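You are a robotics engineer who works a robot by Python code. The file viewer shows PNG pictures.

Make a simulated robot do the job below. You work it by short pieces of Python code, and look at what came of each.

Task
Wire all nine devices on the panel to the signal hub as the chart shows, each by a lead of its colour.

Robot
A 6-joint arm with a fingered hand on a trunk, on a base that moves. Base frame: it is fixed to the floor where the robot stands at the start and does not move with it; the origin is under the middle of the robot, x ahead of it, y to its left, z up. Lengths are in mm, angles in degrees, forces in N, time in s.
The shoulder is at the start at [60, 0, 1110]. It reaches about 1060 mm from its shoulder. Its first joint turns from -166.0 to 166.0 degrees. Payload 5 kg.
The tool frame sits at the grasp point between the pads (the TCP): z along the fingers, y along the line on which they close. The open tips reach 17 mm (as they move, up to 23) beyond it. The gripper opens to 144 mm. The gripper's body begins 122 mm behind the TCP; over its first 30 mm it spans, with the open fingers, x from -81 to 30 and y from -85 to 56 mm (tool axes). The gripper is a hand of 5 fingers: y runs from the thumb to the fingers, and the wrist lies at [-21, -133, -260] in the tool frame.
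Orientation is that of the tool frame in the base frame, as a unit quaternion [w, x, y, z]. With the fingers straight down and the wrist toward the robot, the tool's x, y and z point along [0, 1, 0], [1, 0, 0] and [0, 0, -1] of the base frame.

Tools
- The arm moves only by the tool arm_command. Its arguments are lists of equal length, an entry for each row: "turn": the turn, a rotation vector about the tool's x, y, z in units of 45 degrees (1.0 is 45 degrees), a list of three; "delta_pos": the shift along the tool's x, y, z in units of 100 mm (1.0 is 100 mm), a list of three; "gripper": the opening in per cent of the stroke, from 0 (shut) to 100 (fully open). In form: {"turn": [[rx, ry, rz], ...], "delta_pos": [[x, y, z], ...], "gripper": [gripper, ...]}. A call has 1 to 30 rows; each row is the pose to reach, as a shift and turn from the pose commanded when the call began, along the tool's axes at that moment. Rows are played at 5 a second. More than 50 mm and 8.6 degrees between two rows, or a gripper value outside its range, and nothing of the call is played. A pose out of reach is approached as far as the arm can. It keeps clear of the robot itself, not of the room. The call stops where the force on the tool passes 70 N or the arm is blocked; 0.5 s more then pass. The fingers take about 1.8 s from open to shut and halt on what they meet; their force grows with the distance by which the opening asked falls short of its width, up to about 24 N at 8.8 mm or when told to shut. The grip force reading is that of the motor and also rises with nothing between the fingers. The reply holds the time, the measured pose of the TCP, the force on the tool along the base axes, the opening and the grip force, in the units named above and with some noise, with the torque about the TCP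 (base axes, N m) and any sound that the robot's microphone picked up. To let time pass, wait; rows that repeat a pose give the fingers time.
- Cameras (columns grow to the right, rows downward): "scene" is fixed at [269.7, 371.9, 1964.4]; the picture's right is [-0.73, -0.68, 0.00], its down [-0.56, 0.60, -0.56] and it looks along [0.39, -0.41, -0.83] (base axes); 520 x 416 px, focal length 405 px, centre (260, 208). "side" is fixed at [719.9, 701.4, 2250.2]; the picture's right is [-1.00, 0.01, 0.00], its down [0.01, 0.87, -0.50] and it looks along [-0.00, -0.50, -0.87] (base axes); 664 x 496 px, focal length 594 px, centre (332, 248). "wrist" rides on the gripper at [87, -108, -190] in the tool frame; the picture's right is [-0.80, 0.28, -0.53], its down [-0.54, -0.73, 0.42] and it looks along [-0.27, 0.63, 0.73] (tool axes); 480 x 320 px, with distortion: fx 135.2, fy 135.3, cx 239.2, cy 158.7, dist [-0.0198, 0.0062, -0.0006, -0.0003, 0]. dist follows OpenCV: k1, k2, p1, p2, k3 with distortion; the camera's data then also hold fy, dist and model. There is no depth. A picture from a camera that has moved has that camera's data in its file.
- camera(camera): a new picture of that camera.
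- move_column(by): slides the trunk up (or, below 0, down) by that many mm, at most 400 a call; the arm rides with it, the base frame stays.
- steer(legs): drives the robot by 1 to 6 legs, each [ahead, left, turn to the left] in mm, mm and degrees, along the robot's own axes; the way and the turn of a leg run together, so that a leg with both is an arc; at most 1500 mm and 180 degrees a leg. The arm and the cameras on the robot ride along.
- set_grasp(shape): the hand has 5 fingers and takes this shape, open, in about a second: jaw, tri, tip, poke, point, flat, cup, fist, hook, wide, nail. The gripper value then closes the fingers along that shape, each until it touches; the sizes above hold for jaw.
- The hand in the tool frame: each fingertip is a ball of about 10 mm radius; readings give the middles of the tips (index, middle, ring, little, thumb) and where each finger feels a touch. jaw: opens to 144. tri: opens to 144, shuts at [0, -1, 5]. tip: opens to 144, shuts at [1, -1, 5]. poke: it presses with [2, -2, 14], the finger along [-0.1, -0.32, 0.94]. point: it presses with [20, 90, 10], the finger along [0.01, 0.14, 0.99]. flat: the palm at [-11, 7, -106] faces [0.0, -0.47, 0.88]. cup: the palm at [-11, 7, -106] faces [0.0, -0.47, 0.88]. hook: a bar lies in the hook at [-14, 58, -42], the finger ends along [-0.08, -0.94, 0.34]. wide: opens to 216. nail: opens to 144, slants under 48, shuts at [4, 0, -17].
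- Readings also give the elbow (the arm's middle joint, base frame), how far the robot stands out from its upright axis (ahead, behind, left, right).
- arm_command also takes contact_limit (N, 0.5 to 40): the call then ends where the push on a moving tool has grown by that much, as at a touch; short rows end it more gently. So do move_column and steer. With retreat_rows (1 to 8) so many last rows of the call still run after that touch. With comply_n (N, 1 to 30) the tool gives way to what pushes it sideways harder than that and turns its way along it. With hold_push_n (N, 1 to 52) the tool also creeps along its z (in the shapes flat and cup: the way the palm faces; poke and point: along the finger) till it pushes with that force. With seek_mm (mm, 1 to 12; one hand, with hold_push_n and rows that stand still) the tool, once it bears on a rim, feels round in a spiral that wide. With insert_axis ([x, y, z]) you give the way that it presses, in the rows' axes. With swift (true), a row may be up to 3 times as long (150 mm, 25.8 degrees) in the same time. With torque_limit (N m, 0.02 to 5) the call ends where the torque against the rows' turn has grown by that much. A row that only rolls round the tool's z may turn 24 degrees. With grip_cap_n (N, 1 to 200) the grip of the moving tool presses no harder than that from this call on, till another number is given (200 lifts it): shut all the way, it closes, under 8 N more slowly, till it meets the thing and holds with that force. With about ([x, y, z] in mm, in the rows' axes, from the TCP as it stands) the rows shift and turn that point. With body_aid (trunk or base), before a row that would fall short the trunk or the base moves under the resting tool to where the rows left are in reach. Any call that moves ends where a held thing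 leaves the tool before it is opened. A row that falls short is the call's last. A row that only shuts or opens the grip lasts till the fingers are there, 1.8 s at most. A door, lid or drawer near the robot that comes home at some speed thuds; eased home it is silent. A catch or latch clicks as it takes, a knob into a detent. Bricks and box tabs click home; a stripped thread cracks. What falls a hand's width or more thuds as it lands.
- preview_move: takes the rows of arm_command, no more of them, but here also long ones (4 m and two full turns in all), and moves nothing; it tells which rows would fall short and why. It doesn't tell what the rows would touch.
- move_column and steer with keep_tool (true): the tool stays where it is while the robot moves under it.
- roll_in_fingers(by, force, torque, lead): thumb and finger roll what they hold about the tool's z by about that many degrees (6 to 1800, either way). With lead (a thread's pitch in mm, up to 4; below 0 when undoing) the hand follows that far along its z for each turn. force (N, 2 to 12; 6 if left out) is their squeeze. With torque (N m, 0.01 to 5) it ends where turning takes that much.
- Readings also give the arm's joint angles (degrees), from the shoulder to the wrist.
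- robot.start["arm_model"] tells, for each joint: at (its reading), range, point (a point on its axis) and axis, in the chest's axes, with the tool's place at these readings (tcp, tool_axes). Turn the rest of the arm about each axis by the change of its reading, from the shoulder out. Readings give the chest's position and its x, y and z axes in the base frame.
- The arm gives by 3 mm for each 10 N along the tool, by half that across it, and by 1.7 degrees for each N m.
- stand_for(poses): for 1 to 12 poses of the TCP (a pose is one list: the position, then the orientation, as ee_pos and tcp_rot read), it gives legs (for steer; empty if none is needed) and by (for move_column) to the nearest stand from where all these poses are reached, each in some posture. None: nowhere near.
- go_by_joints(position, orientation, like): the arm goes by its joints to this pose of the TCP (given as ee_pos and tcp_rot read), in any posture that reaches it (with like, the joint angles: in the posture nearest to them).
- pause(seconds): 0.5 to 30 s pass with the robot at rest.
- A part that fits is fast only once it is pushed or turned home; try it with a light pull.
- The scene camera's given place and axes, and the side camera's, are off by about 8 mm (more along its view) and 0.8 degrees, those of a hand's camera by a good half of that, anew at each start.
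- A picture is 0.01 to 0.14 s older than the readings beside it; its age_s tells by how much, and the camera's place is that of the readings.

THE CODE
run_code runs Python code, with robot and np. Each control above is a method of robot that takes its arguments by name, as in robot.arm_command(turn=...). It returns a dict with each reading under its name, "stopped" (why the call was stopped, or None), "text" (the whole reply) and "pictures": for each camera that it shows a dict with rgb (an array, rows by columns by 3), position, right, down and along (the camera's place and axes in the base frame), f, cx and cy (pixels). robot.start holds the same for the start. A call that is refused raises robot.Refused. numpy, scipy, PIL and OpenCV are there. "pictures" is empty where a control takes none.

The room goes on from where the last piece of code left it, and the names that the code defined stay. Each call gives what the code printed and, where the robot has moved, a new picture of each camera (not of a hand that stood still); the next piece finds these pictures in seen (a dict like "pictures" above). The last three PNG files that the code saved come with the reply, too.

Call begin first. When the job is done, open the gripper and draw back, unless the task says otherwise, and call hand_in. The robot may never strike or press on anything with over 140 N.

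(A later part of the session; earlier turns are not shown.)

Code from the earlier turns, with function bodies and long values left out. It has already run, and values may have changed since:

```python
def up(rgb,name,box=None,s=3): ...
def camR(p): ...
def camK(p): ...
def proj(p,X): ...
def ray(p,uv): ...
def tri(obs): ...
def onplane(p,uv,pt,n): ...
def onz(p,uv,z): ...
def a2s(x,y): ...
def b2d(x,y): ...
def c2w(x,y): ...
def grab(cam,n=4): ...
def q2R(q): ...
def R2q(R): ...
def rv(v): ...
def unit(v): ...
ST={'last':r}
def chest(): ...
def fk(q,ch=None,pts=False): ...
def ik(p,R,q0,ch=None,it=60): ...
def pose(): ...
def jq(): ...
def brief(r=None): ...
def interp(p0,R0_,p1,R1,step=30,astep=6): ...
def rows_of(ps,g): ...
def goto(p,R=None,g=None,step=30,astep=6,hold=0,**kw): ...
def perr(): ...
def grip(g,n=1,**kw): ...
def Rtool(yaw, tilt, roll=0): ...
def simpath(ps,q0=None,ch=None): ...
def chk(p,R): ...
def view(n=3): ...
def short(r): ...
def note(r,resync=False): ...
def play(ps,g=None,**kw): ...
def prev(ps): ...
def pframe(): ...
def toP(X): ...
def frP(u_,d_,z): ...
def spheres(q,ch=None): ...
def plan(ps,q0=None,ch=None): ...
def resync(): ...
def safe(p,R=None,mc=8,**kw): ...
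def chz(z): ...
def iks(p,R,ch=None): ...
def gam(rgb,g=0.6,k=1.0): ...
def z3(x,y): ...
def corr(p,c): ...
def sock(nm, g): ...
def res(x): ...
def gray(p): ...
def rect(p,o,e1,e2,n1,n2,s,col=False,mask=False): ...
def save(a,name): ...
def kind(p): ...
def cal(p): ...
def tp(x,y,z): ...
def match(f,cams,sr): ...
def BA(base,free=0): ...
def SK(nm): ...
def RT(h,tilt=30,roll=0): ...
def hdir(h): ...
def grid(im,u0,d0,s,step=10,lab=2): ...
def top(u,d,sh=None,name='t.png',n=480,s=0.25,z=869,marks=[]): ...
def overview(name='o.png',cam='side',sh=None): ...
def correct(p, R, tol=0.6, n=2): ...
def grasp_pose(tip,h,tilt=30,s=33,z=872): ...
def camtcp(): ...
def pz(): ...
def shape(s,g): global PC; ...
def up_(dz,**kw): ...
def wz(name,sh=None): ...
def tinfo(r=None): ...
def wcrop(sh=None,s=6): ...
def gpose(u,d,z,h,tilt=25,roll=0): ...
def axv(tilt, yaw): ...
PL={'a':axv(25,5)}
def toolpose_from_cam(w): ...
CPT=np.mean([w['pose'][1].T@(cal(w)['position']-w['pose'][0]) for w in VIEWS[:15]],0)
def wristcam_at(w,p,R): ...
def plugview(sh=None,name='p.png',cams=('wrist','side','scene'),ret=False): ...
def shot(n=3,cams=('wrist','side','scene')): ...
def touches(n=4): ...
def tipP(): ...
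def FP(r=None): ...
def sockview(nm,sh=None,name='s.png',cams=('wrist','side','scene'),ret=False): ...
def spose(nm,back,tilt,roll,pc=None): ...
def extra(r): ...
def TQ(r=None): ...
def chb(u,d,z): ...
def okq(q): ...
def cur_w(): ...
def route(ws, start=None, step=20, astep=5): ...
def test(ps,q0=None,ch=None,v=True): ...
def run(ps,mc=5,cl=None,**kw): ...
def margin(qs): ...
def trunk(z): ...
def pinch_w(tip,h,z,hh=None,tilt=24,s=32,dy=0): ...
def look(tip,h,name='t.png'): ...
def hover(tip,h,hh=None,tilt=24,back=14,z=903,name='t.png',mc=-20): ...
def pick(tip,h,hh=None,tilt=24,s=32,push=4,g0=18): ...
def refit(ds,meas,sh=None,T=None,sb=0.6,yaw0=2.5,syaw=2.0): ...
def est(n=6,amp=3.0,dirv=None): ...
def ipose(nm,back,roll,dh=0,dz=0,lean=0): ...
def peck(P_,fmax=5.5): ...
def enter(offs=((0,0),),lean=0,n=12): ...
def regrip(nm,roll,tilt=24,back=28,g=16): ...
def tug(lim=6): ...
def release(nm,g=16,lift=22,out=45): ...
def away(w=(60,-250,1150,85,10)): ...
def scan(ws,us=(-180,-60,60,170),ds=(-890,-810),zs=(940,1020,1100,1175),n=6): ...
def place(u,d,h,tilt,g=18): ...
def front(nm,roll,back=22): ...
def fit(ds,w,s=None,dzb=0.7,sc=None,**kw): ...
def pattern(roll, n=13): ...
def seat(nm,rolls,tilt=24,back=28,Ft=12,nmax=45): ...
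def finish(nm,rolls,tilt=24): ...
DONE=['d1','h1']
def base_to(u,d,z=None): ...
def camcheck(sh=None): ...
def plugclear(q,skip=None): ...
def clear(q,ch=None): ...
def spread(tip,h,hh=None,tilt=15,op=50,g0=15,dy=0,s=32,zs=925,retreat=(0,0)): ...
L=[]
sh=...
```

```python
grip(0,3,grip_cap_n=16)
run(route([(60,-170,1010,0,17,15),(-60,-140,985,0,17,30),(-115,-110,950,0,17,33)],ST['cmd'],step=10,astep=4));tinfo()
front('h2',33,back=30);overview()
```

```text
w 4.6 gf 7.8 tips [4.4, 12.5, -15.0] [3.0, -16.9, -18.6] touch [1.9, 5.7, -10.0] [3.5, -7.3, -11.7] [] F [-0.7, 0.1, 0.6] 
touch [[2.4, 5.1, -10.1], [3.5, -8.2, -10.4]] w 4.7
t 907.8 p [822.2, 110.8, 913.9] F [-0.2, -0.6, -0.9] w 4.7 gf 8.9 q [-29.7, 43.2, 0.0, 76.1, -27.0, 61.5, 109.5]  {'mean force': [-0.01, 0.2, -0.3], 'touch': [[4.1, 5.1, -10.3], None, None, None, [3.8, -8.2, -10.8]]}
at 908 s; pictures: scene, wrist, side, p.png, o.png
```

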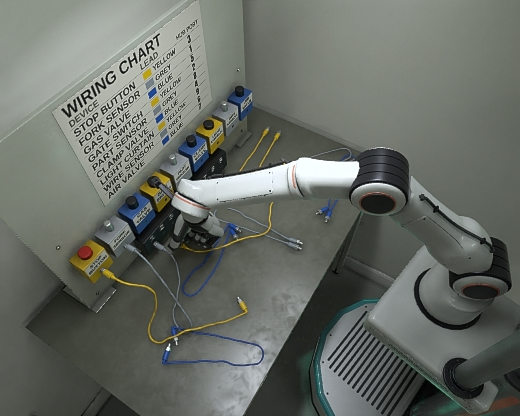

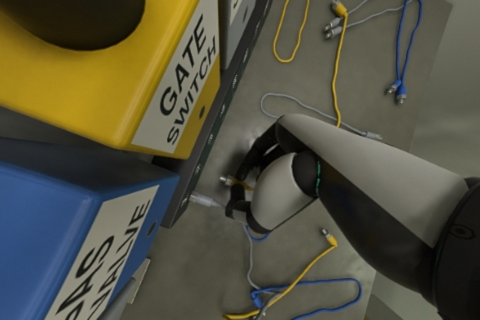

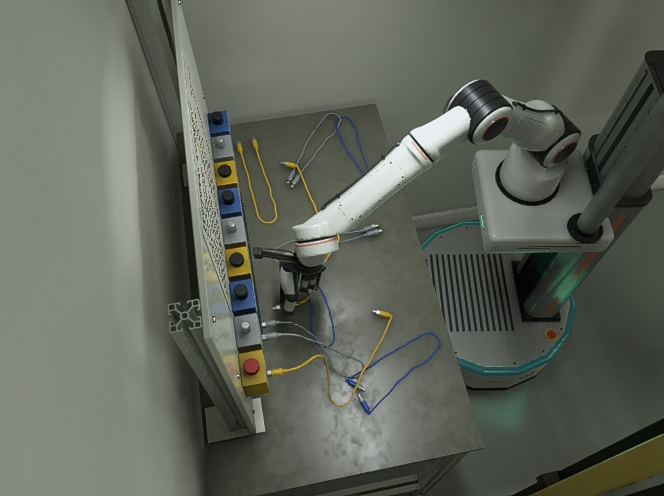

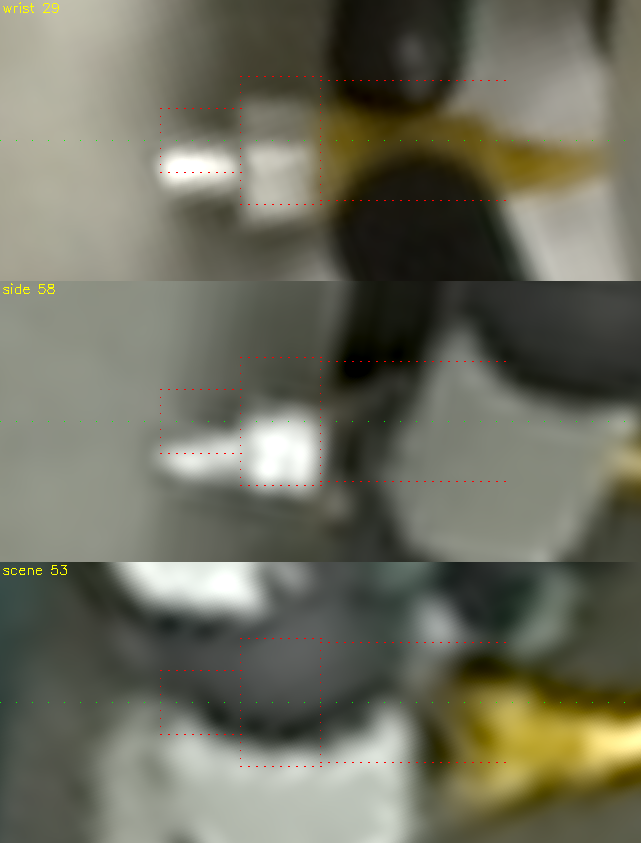

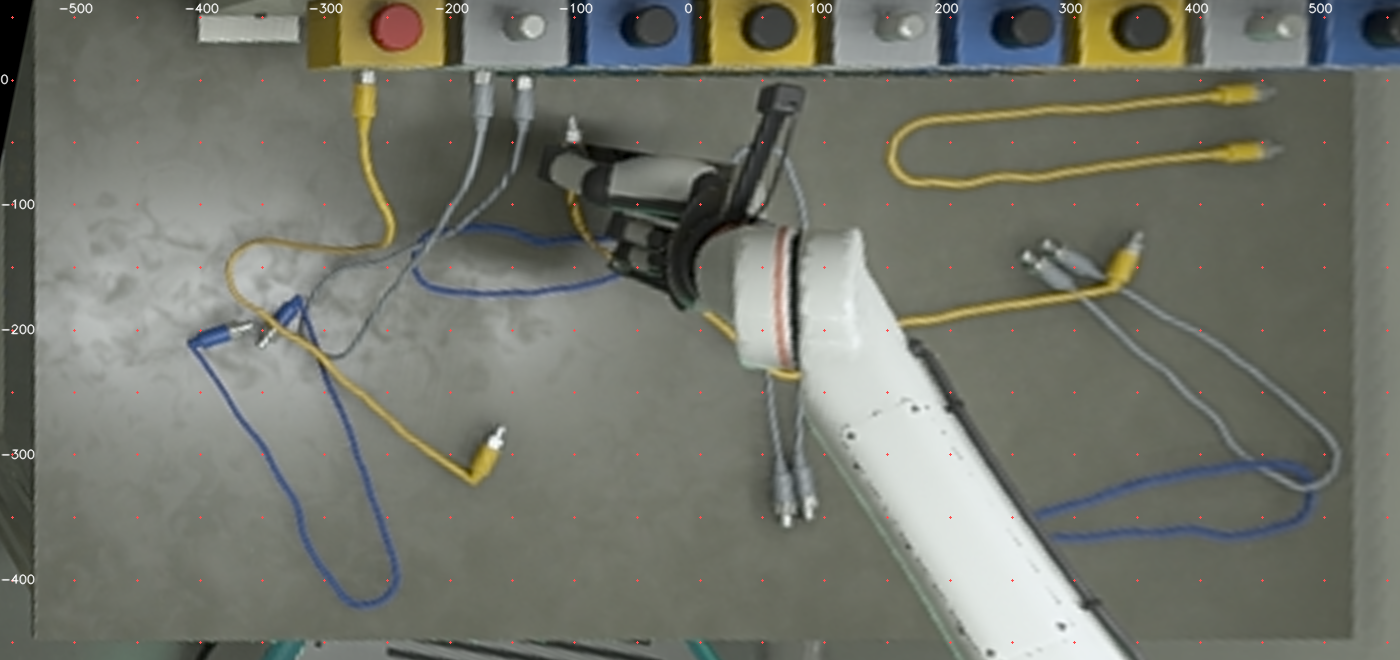

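```python
fit(-0.5,[(5,-3.5),(15,-3.0),(40,-3.5)],[(5,-5.1),(15,-4.6)],sc=[(42,-4.8)],yaw0=1.0,syaw=3)
tl=np.degrees(np.arctan2(PL['a'][2],PL['a'][0]));lean=float(np.clip(18-tl,0,3.5));print(lean)
hit=enter(pattern(33),lean=lean)
```

```text
dy,dz [0.1 6.5] bias [-0.1  0.3  0. ] tip [32.1 -3.4 -0.3] tilt 16.5 yaw 2.7
cam at 5 deep [-108.4    5.4 1144.2] {'table': 49, 'dev': 6, 'hub': 16, 'chart': 21, 'wall': 422, 'back': 124, 'plugs': 22, 'fence': 554} 0.0
1.459344792781046
est [-0.6  0.3  0.2]
(0.0, 0.0) k 7.2 span 5.4 [-0.   0.1 -0.2 -0.1  1.   0.8  2.2  2.4  2.   1.7  3.8  3.8  4.6  5.2  6.2] [-1.4 -6.2  1.2] 4.3
hit True [-124.9    6.5  928. ]
w 4.3 gf 16.0 tips [5.2, 10.9, -15.3] [2.8, -16.7, -17.7] touch [0.7, 3.7, -9.9] [3.0, -9.9, -10.2] [] F [-6.3, 0.19, 1.23]
at 930 s; pictures: scene, wrist, side, s.png
```

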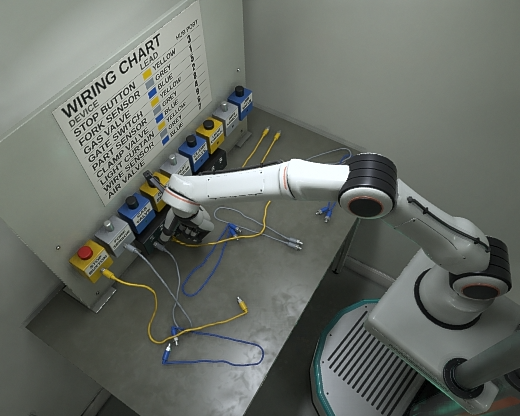

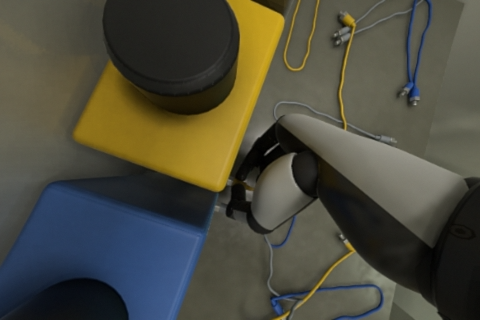

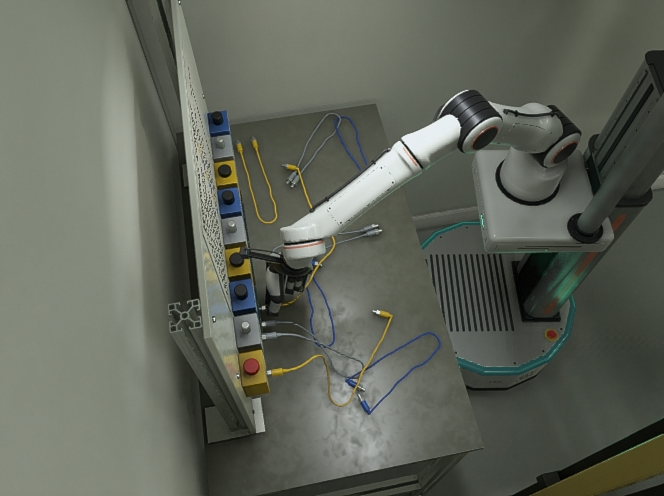

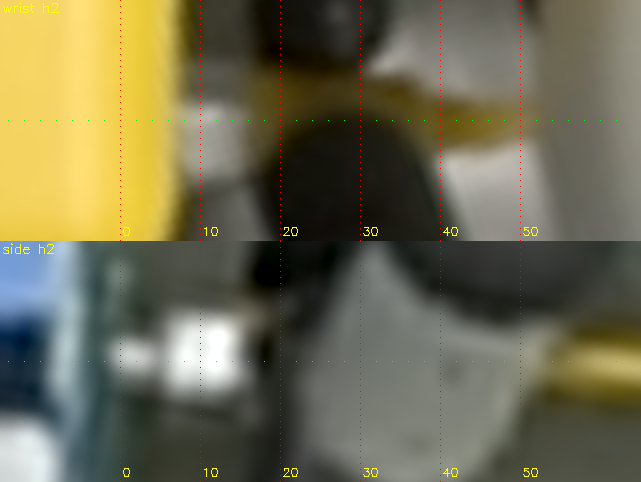

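```python
finish('h2',[38,48,58])
```

```text
pre [ 0.2  0.1 -0.1] None w 7.6 gf 23.9 tips [5.1, 13.3, -15.9] [3.2, -16.6, -17.6] touch [4.1, 5.8, -16.9] [2.7, -8.0, -17.9] [] F [0.59, -0.12, 0.03] 
38:1.3/1 38:2.6/4 38:3.9/9 48:4.8/9 58:5.5/10 48:6.2/11 38:6.5/12 48:6.5/9 58:7.3/11 48:7.6/12 38:7.7/12 48:7.8/9 58:8.4/11 48:8.6/12 38:8.7/12 48:8.7/12 58:8.7/10 48:9.3/11 38:9.6/11 48:9.8/11 58:10.1/10 48:10.5/11 38:10.8/12 48:10.7/12 58:10.6/10 48:11.1/12 38:11.2/12 48:11.3/10 58:11.8/9 48:12.6/12 38:12.7/12 48:12.8/11 58:13.2/9 48:13.9/11 SNAP 38:14.1/9 48:14.9/12 58:14.9/12 48:15.0/9 38:15.7/12
o [ 0.4 15.7  1.4] F [ -0.7 -11.7   1.7] w 8.4
tug held 5.7 N at 8.3 mm, push again -10.0
NOT finished
at 997 s; pictures: scene, wrist, side, s.png
```

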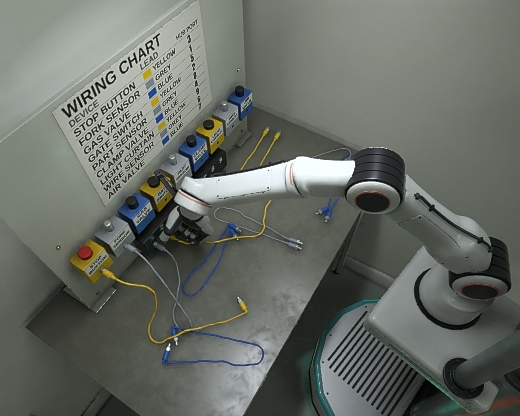

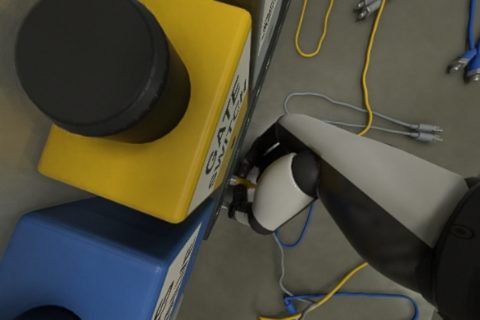

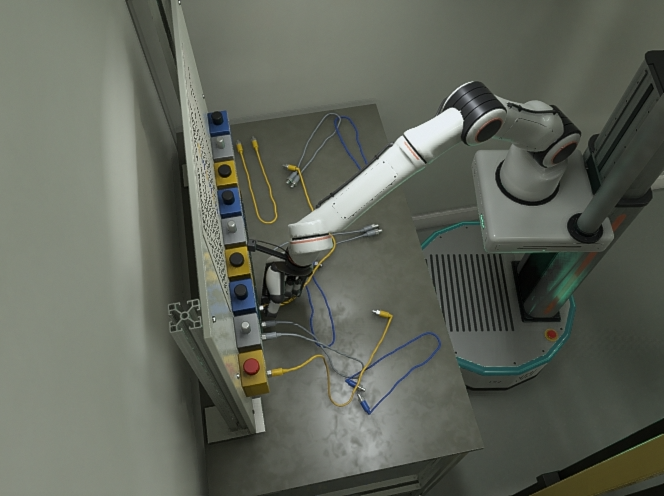

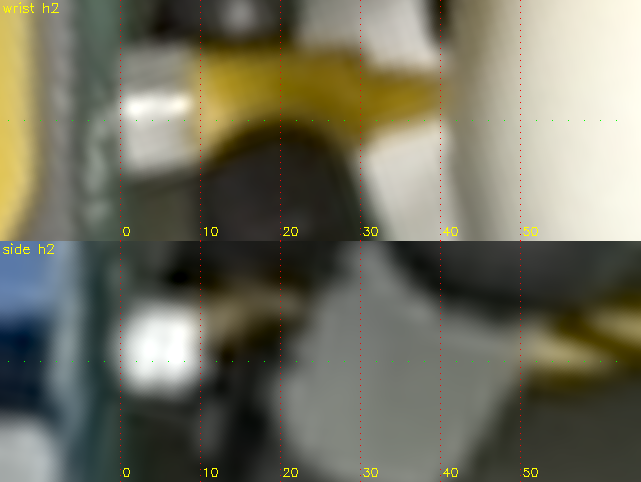

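```python
def tug(lim=5.5):
    P_,o,roll=ST['P_'];o1=o[1];fm=0;mx=0
    for k in np.arange(2,11,0.7):
        o[1]=o1-k;goto(*P_(roll),hold=2);fm=FP()[1];mx=max(mx,fm)
        if fm>lim or fm<mx-2.5: break
    o[1]=o1-0.5;r=goto(*P_(roll),step=1.5,hold=2);f2=FP()[1];o[1]=o1-3;goto(*P_(roll),step=1.5,hold=1)
    print('tug held %.1f N at %.1f mm, push again %.1f'%(fm,k,f2),extra(r));return fm>lim
release('h2');DONE.append('h2')
def away(w=(100,-200,1130,70,5)):
    c=pz();run(route([(c[0]+25,-130,max(c[2]+80,1060),5,22,25),w],ST['cmd'],step=25,astep=6),mc=0)
    sh=shot();overview()
away();top(-170,-300,n=400,s=0.3)
```

```text
at 1009 s; pictures: scene, wrist, side, s.png, o.png, t.png
```

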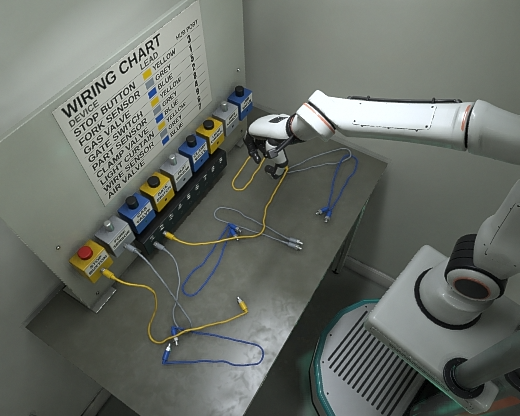

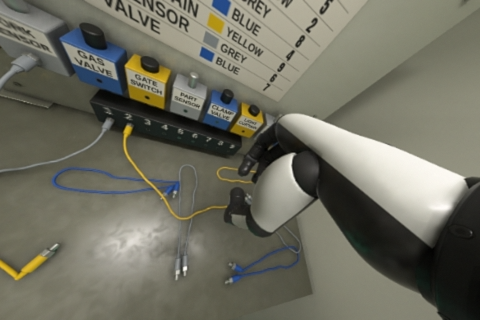

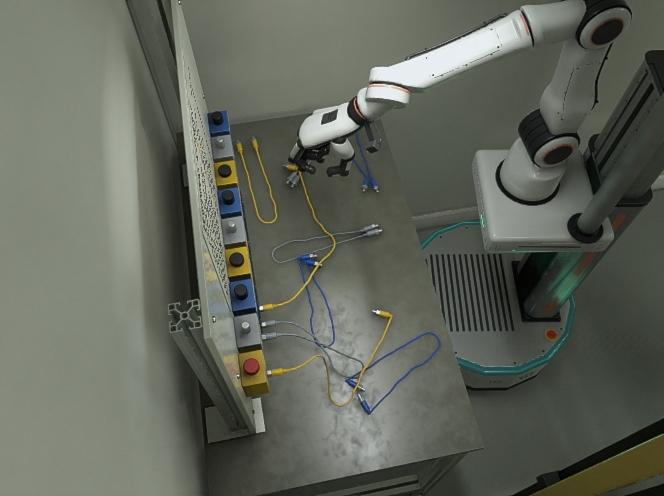

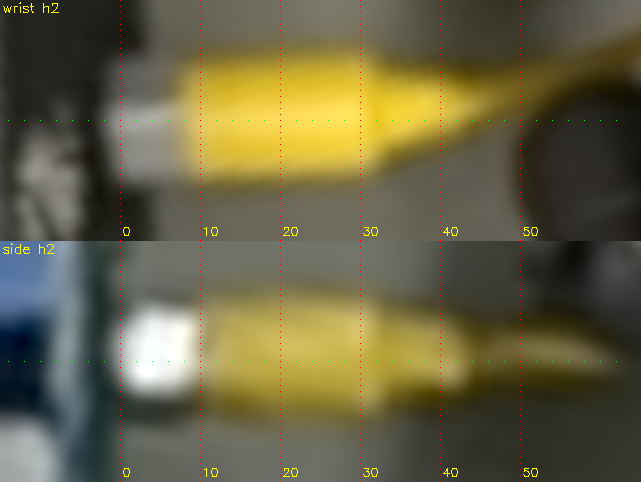

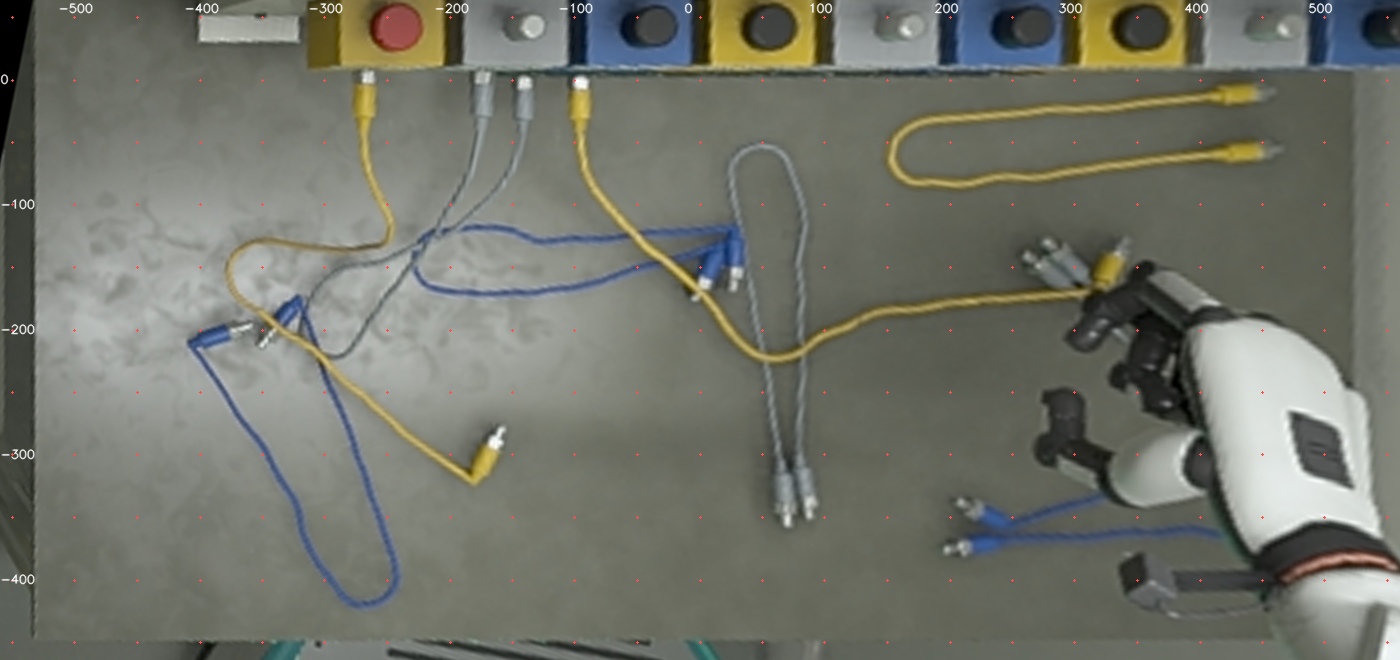

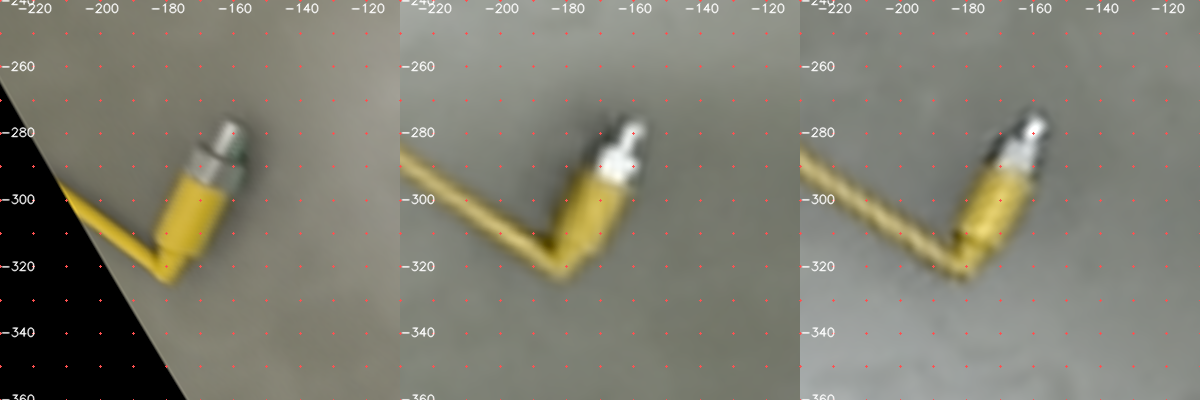

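```python
base_to(-60,-850,1110)
ps=route([(-50,-260,1020,10,10),(-175,-315,925,-25,20)],ST['cmd'],step=25);qs,ok,c=test(ps)
test(route([(-172,-304,872,-25,20),(-172,-304,930,-25,20),(-90,-200,960,0,20,25),(-84,-60,930,0,20,35),(-84,-20,930,0,24,58)]),qs[-1])
run(ps);hover((-159,-276),-25,tilt=20)
```

```text
base [ -64.  -849.9    0. ] 0.3  {}
err 0.0 step 13 {'table': 62, 'dev': 151, 'hub': 217, 'chart': 187, 'wall': 359, 'back': 290, 'plugs': 193, 'fence': 269} 
   min [-44.   1. 105. -65.  37.   2.] max [  5.  28. 117. -12.  89. 147.] end [-44.  28. 106. -61.  89. 147.]
err 0.0 step 9 {'table': 23, 'dev': 4, 'hub': 12, 'chart': 43, 'wall': 464, 'back': 146, 'plugs': 21, 'fence': 278} 
   min [-43.  17.  75. -61.  46.  70.] max [ -4.  46. 113.  14.  90. 150.] end [-4. 46. 75. 14. 53. 70.]
at 1022 s; pictures: scene, wrist, side, t.png
```

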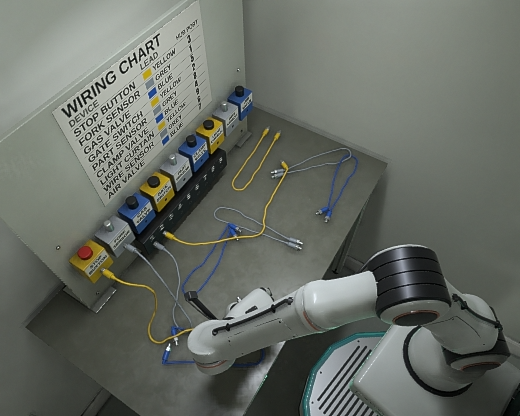

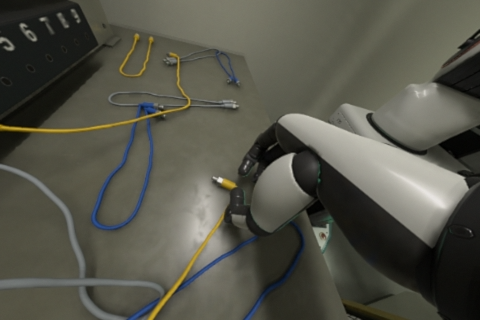

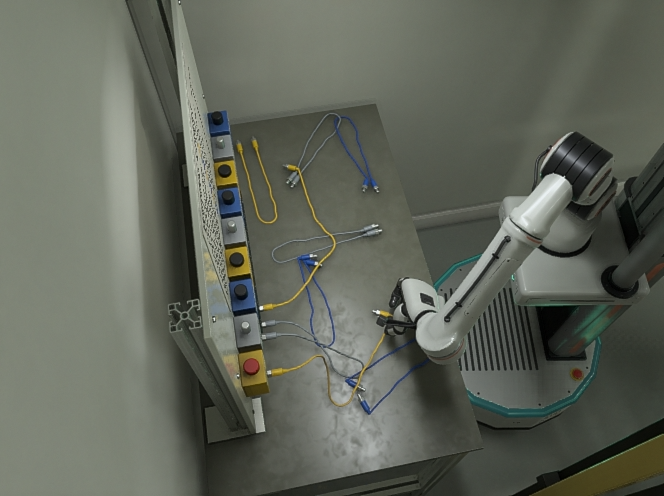

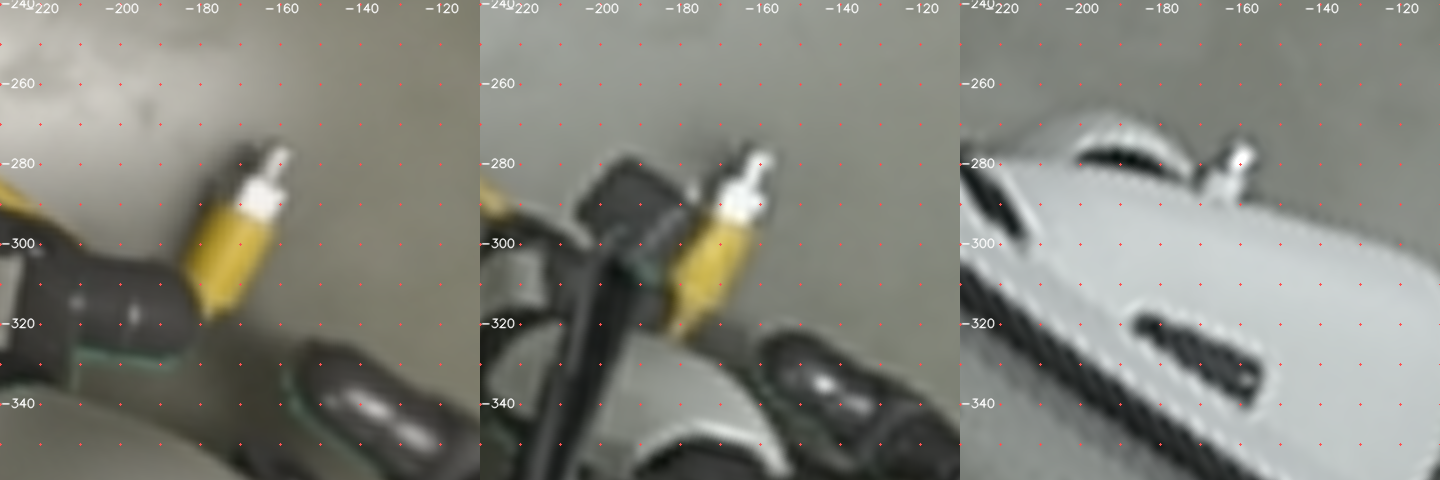

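```python
import inspect
ok=pick((-160,-275.5),-23,tilt=20,s=30)
print(ok)
r=grip(0,3,grip_cap_n=16)
print(brief(r) if r is not None else None)
```

```text
down [None, None, None, None, [-1.7, -15.9, -6.2]] [-172.4 -303.4  872. ]
w 9.7 gf 6.8 tips [5.8, 12.4, -16.6] [3.6, -16.4, -18.8] touch [4.0, 5.7, -15.8] [1.1, -9.0, -13.8] [] F [-0.45, 0.38, 4.37] 
w 3.5 gf 11.1 tips [3.7, 12.9, -14.8] [1.4, -15.3, -17.6] touch [3.0, 5.0, -13.2] [0.9, -7.1, -15.3] [] F [0.15, -0.16, -0.07] 
True
t 1037.1 p [580.1, 102.3, 867.1] F [0.1, -0.1, 0.0] w 4.6 gf 16.2 q [-43.2, 32.9, 0.0, 106.0, -60.7, 83.0, 150.5]  {'mean force': [-0.31, 0.14, 0.05], 'touch': [[3.5, 4.9, -14.2], None, None, None, [2.5, -7.5, -15.2]], "joints allow a turn about the tool's z of": [50.0, -120.0]}
None
at 1037 s; pictures: scene, wrist, side
```

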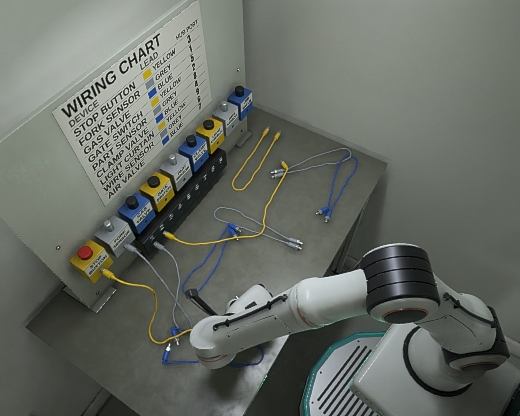

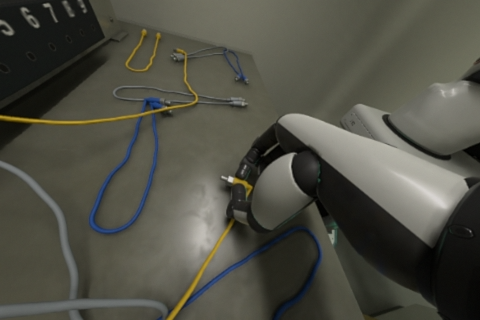

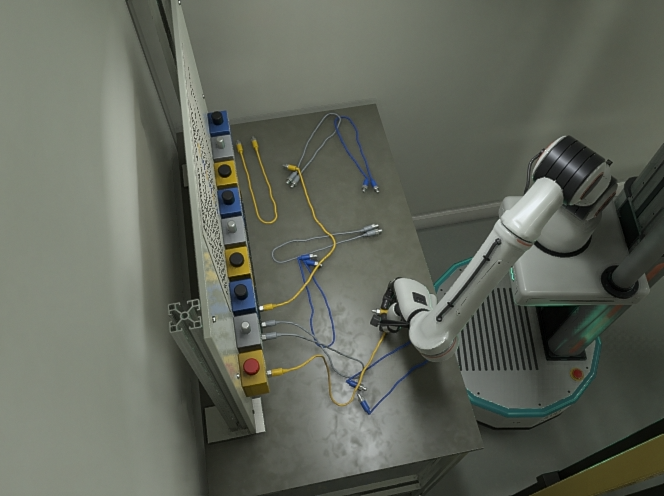

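```python
ps=route([(-172,-304,930,-25,20),(-90,-200,960,0,20,25),(-80,-110,945,0,20,33)],ST['cmd'],step=12,astep=4)
r=run(ps)
front('h3',33)
print(PL)
```

```text
touch [[4.8, 4.9, -12.8], [4.1, -7.8, -14.2]] w 4.6
t 1052.5 p [841.8, 70.2, 916.0] F [0.0, -0.6, -0.1] w 4.6 gf 16.8 q [-12.6, 41.1, 0.0, 77.2, -23.7, 56.8, 95.1]  {'mean force': [-0.22, 0.31, -0.35], 'touch': [[4.5, 5.0, -13.5], None, None, None, [4.3, -7.5, -13.7]]}
{'a': array([ 0.9, -0.1,  0.3]), 'tip': array([30.9, -3.1, -4. ])}
at 1053 s; pictures: scene, wrist, side, p.png
```

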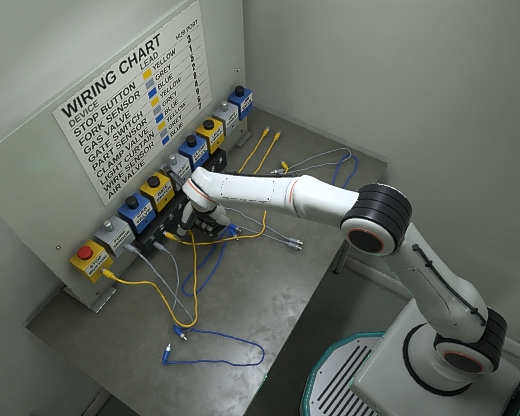

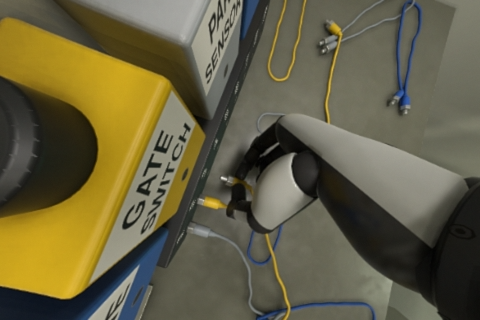

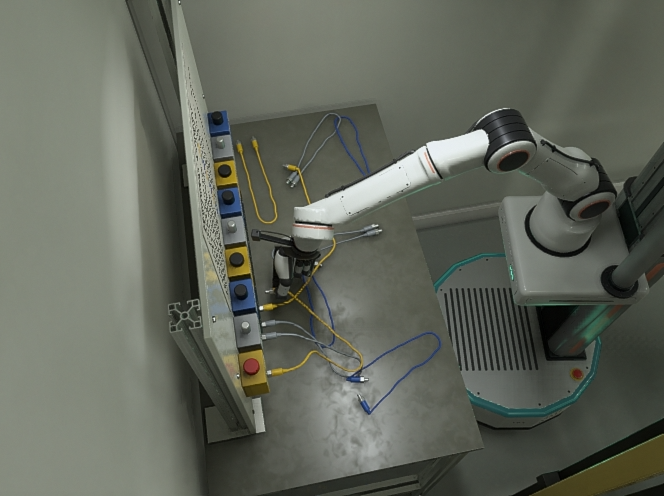

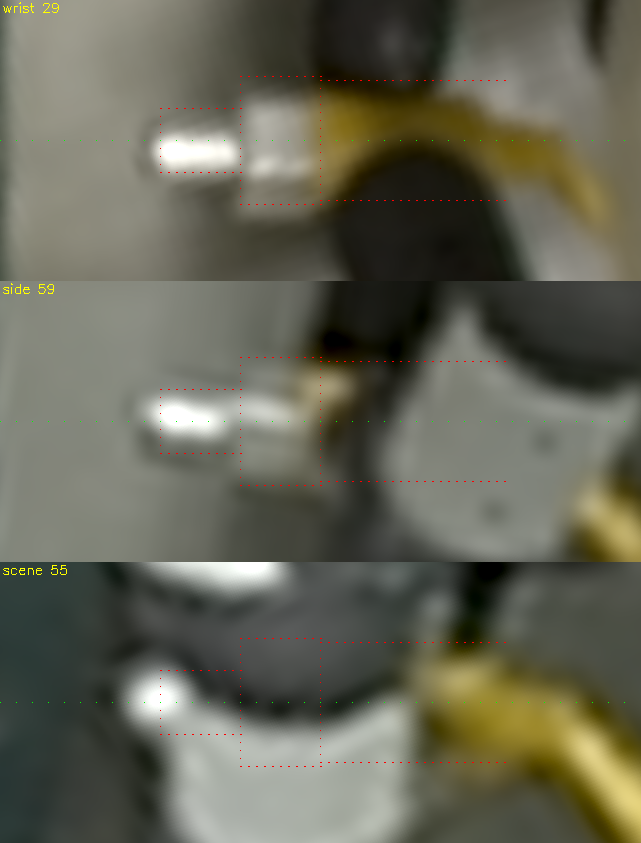

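```python
fit(-0.7,[(3,-1.5),(15,-1.8)],[(3,-0.2),(15,-0.9)],yaw0=1.5,syaw=2.5)
tl=np.degrees(np.arctan2(PL['a'][2],PL['a'][0]))
hit=enter(pattern(33),lean=float(np.clip(18-tl,0,3.5)))
```

```text
dy,dz [-1.2  0.5] bias [-0.2  0.4] tip [31.4 -4.4 -3.3] tilt 17.7 yaw 5.0
cam at 5 deep [ -67.1    7.4 1141.4] {'table': 47, 'dev': 3, 'hub': 13, 'chart': 19, 'wall': 526, 'back': 122, 'plugs': 19, 'fence': 486} 0.0
Traceback (most recent call last):
  File "code95", line 1, in <module>
    fit(-0.7,[(3,-1.5),(15,-1.8)],[(3,-0.2),(15,-0.9)],yaw0=1.5,syaw=2.5)
    ~~~^^^^^^^^^^^^^^^^^^^^^^^^^^^^^^^^^^^^^^^^^^^^^^^^^^^^^^^^^^^^^^^^^^
  File "code70", line 8, in fit
    if min(c.values())<4 or e>1: raise RuntimeError('too tight')
                                 ^^^^^^^^^^^^^^^^^^^^^^^^^^^^^^^
RuntimeError: too tight
at 1053 s; pictures: none, as the robot has not moved
```

```python
for ln in (0,1.5,2.5,3.5):
    p,R=ipose('h3',-5,33,lean=ln);q,e=ik(p,R,jq());print(ln,toP(p+R@CPT),{k:round(v) for k,v in clear(q).items()})
hit=enter(pattern(33),lean=2.5)
```

```text
0 [ -67.1    7.4 1141.4] {'table': 47, 'dev': 3, 'hub': 13, 'chart': 19, 'wall': 526, 'back': 122, 'plugs': 19, 'fence': 486}
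1.5 [ -67.1    2.5 1141.4] {'table': 46, 'dev': 4, 'hub': 14, 'chart': 24, 'wall': 527, 'back': 127, 'plugs': 18, 'fence': 486}
2.5 [ -67.2   -0.8 1141.4] {'table': 45, 'dev': 4, 'hub': 14, 'chart': 27, 'wall': 528, 'back': 130, 'plugs': 18, 'fence': 485}
3.5 [ -67.2   -4.  1141.3] {'table': 45, 'dev': 6, 'hub': 14, 'chart': 31, 'wall': 528, 'back': 134, 'plugs': 17, 'fence': 484}
est [-0.6 -0.  -0.9]
(0.0, 0.0) k 5.4 span 5.4 [-0.   0.9  0.3  1.4  1.6  1.9  3.3  3.   4.5  4.   5.   7.4] [-1.  -7.4  0.6] 4.7
hit True [-82.9   3.9 929.7]
w 4.7 gf 16.1 tips [5.9, 12.3, -15.6] [1.4, -14.9, -18.4] touch [4.5, 4.3, -13.1] [4.7, -8.2, -11.0] [] F [-7.45, -0.41, 0.61]
at 1071 s; pictures: scene, wrist, side, s.png
```

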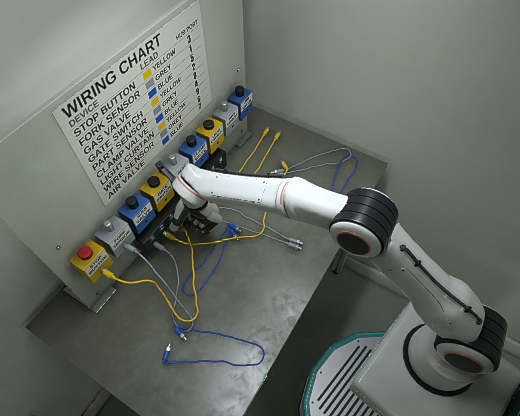

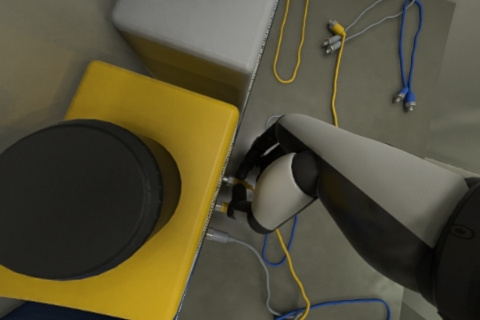

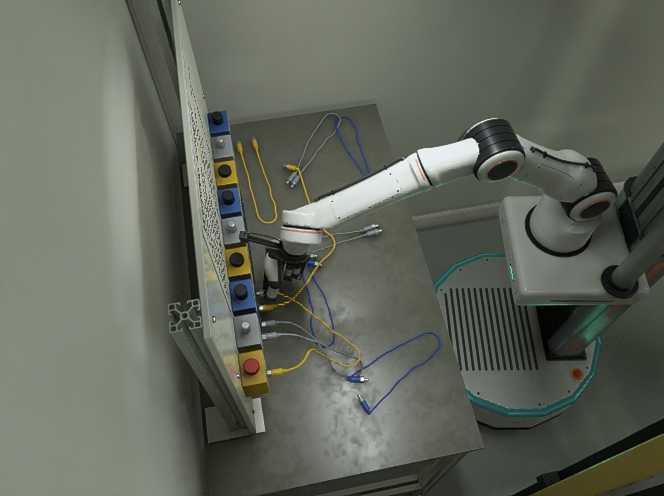

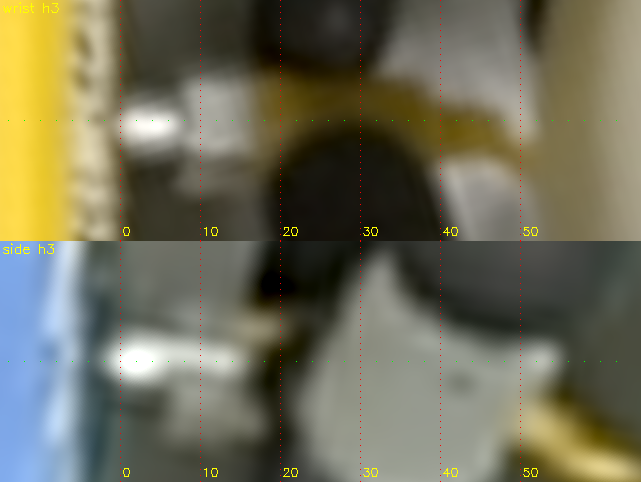

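```python
finish('h3',[38,48,58])
```

```text
pre [-0.3  0.  -0. ] None w 7.4 gf 24.4 tips [4.5, 12.7, -15.8] [2.2, -15.5, -17.8] touch [3.7, 6.6, -14.8] [2.9, -7.3, -17.1] [] F [0.24, -0.25, 0.07] 
38:1.3/0 38:2.6/3 38:3.9/5 48:5.2/6 58:6.5/10 48:7.0/10 38:7.4/10 48:8.0/11 58:8.3/9 48:8.9/10 38:9.3/9 48:10.0/7 SNAP 58:11.2/12 48:11.3/11 38:11.6/11
o [ 0.  11.6  1.5] F [ -0.2 -10.7   2.1] w 8.8
tug held -5.3 N at 2.0 mm, push again -8.8 {}
NOT finished
at 1099 s; pictures: scene, wrist, side, s.png
```

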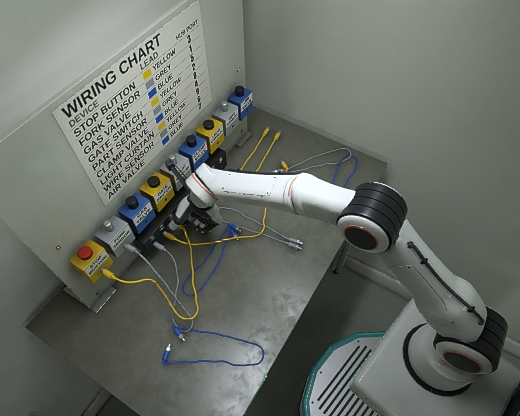

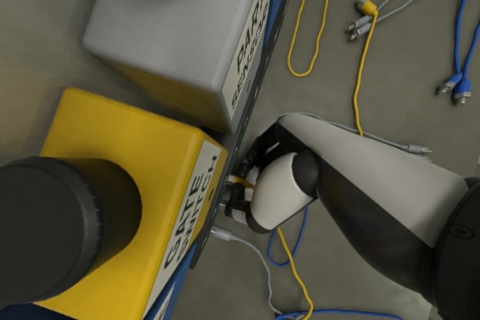

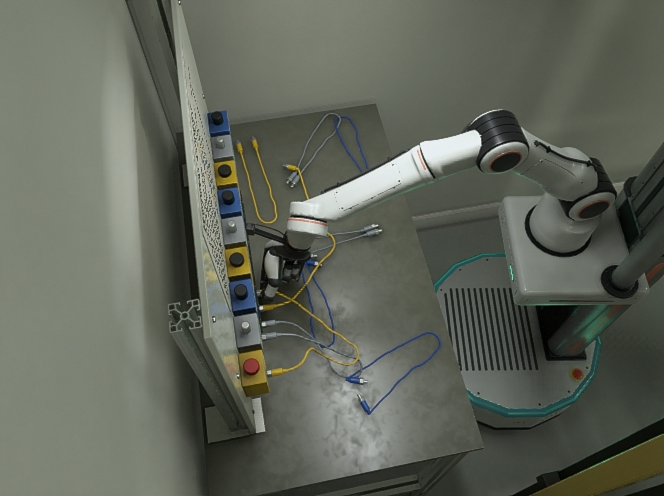

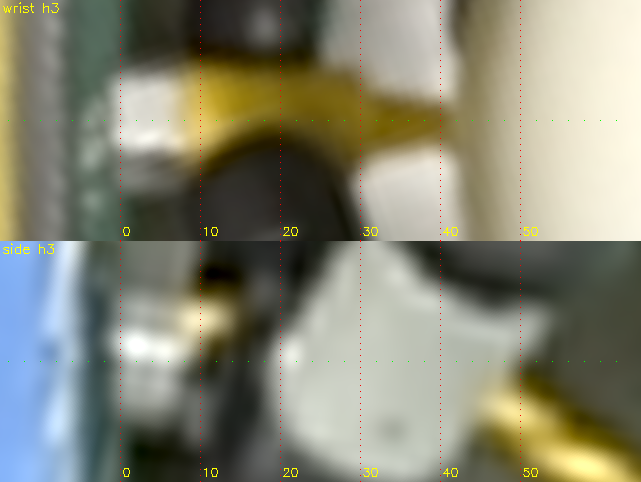

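```python
def tug(lim=5.0):
    P_,o,roll=ST['P_'];o1=o[1];fm=0;mx=-99
    for k in np.arange(2,11,0.7):
        o[1]=o1-k;goto(*P_(roll),hold=2);fm=FP()[1];mx=max(mx,fm)
        if fm>lim or (mx>2 and fm<mx-2.5): break
    o[1]=o1-0.5;r=goto(*P_(roll),step=1.5,hold=2);f2=FP()[1];o[1]=o1-3;goto(*P_(roll),step=1.5,hold=1)
    print('tug held %.1f N at %.1f mm, push again %.1f'%(fm,k,f2),extra(r));return fm>lim
ST['P_'][1][1]=11.6
if tug():
    release('h3');DONE.append('h3');print(DONE)
    away()
```

```text
tug held 5.3 N at 6.9 mm, push again -7.4 {}
['d1', 'h1', 'd2', 'h2', 'h3']
at 1121 s; pictures: scene, wrist, side, s.png, o.png
```

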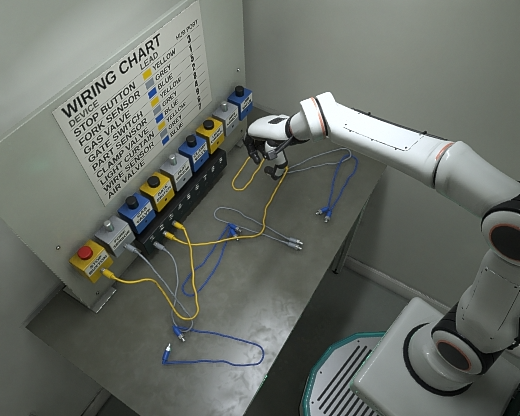

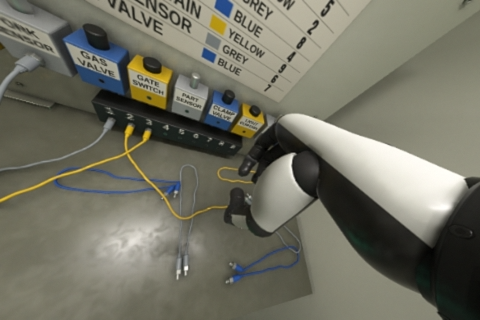

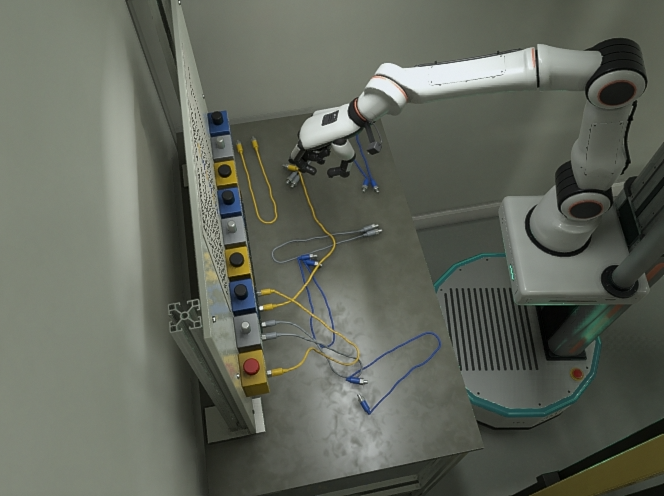

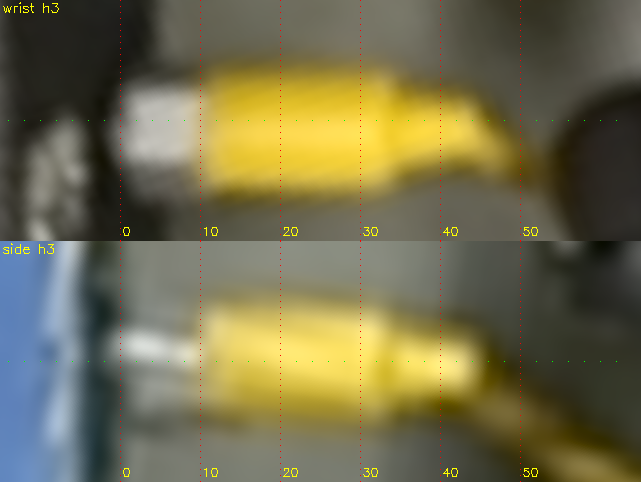

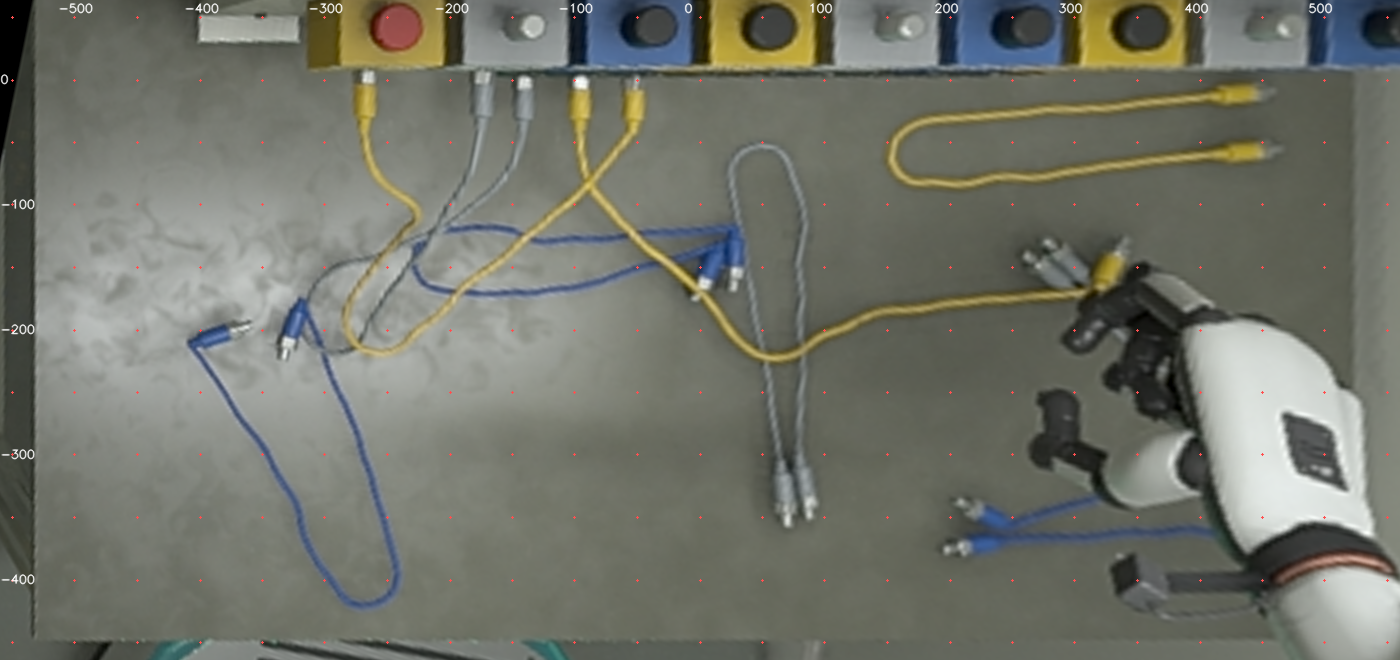

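```python
tip=(-360,-197);h=-72
ws=[pinch_w(tip,h,903,None,20,46,-6),pinch_w(tip,h,868,None,20,29)]
scan(ws,us=(-180,-64),ds=(-850,-810),zs=(960,1035,1110),n=8)
print(jq().round(), pz())
top(-360,-205)
```

```text
(7, -180, -810, 1110, [-41.0, 67.0, 41.0, -68.0, 148.0, 139.0], [-40.0, 67.0, 46.0, -61.0, 137.0, 147.0])
(7, -180, -810, 1110, [-41.0, 67.0, 41.0, -129.0, -148.0, 79.0], [-40.0, 67.0, 46.0, -137.0, -137.0, 70.0])
[  7.   5.   0. 102.  -6.  40.  -9.] [  98.1 -198.4 1131.1]
at 1121 s; pictures: t.png
```

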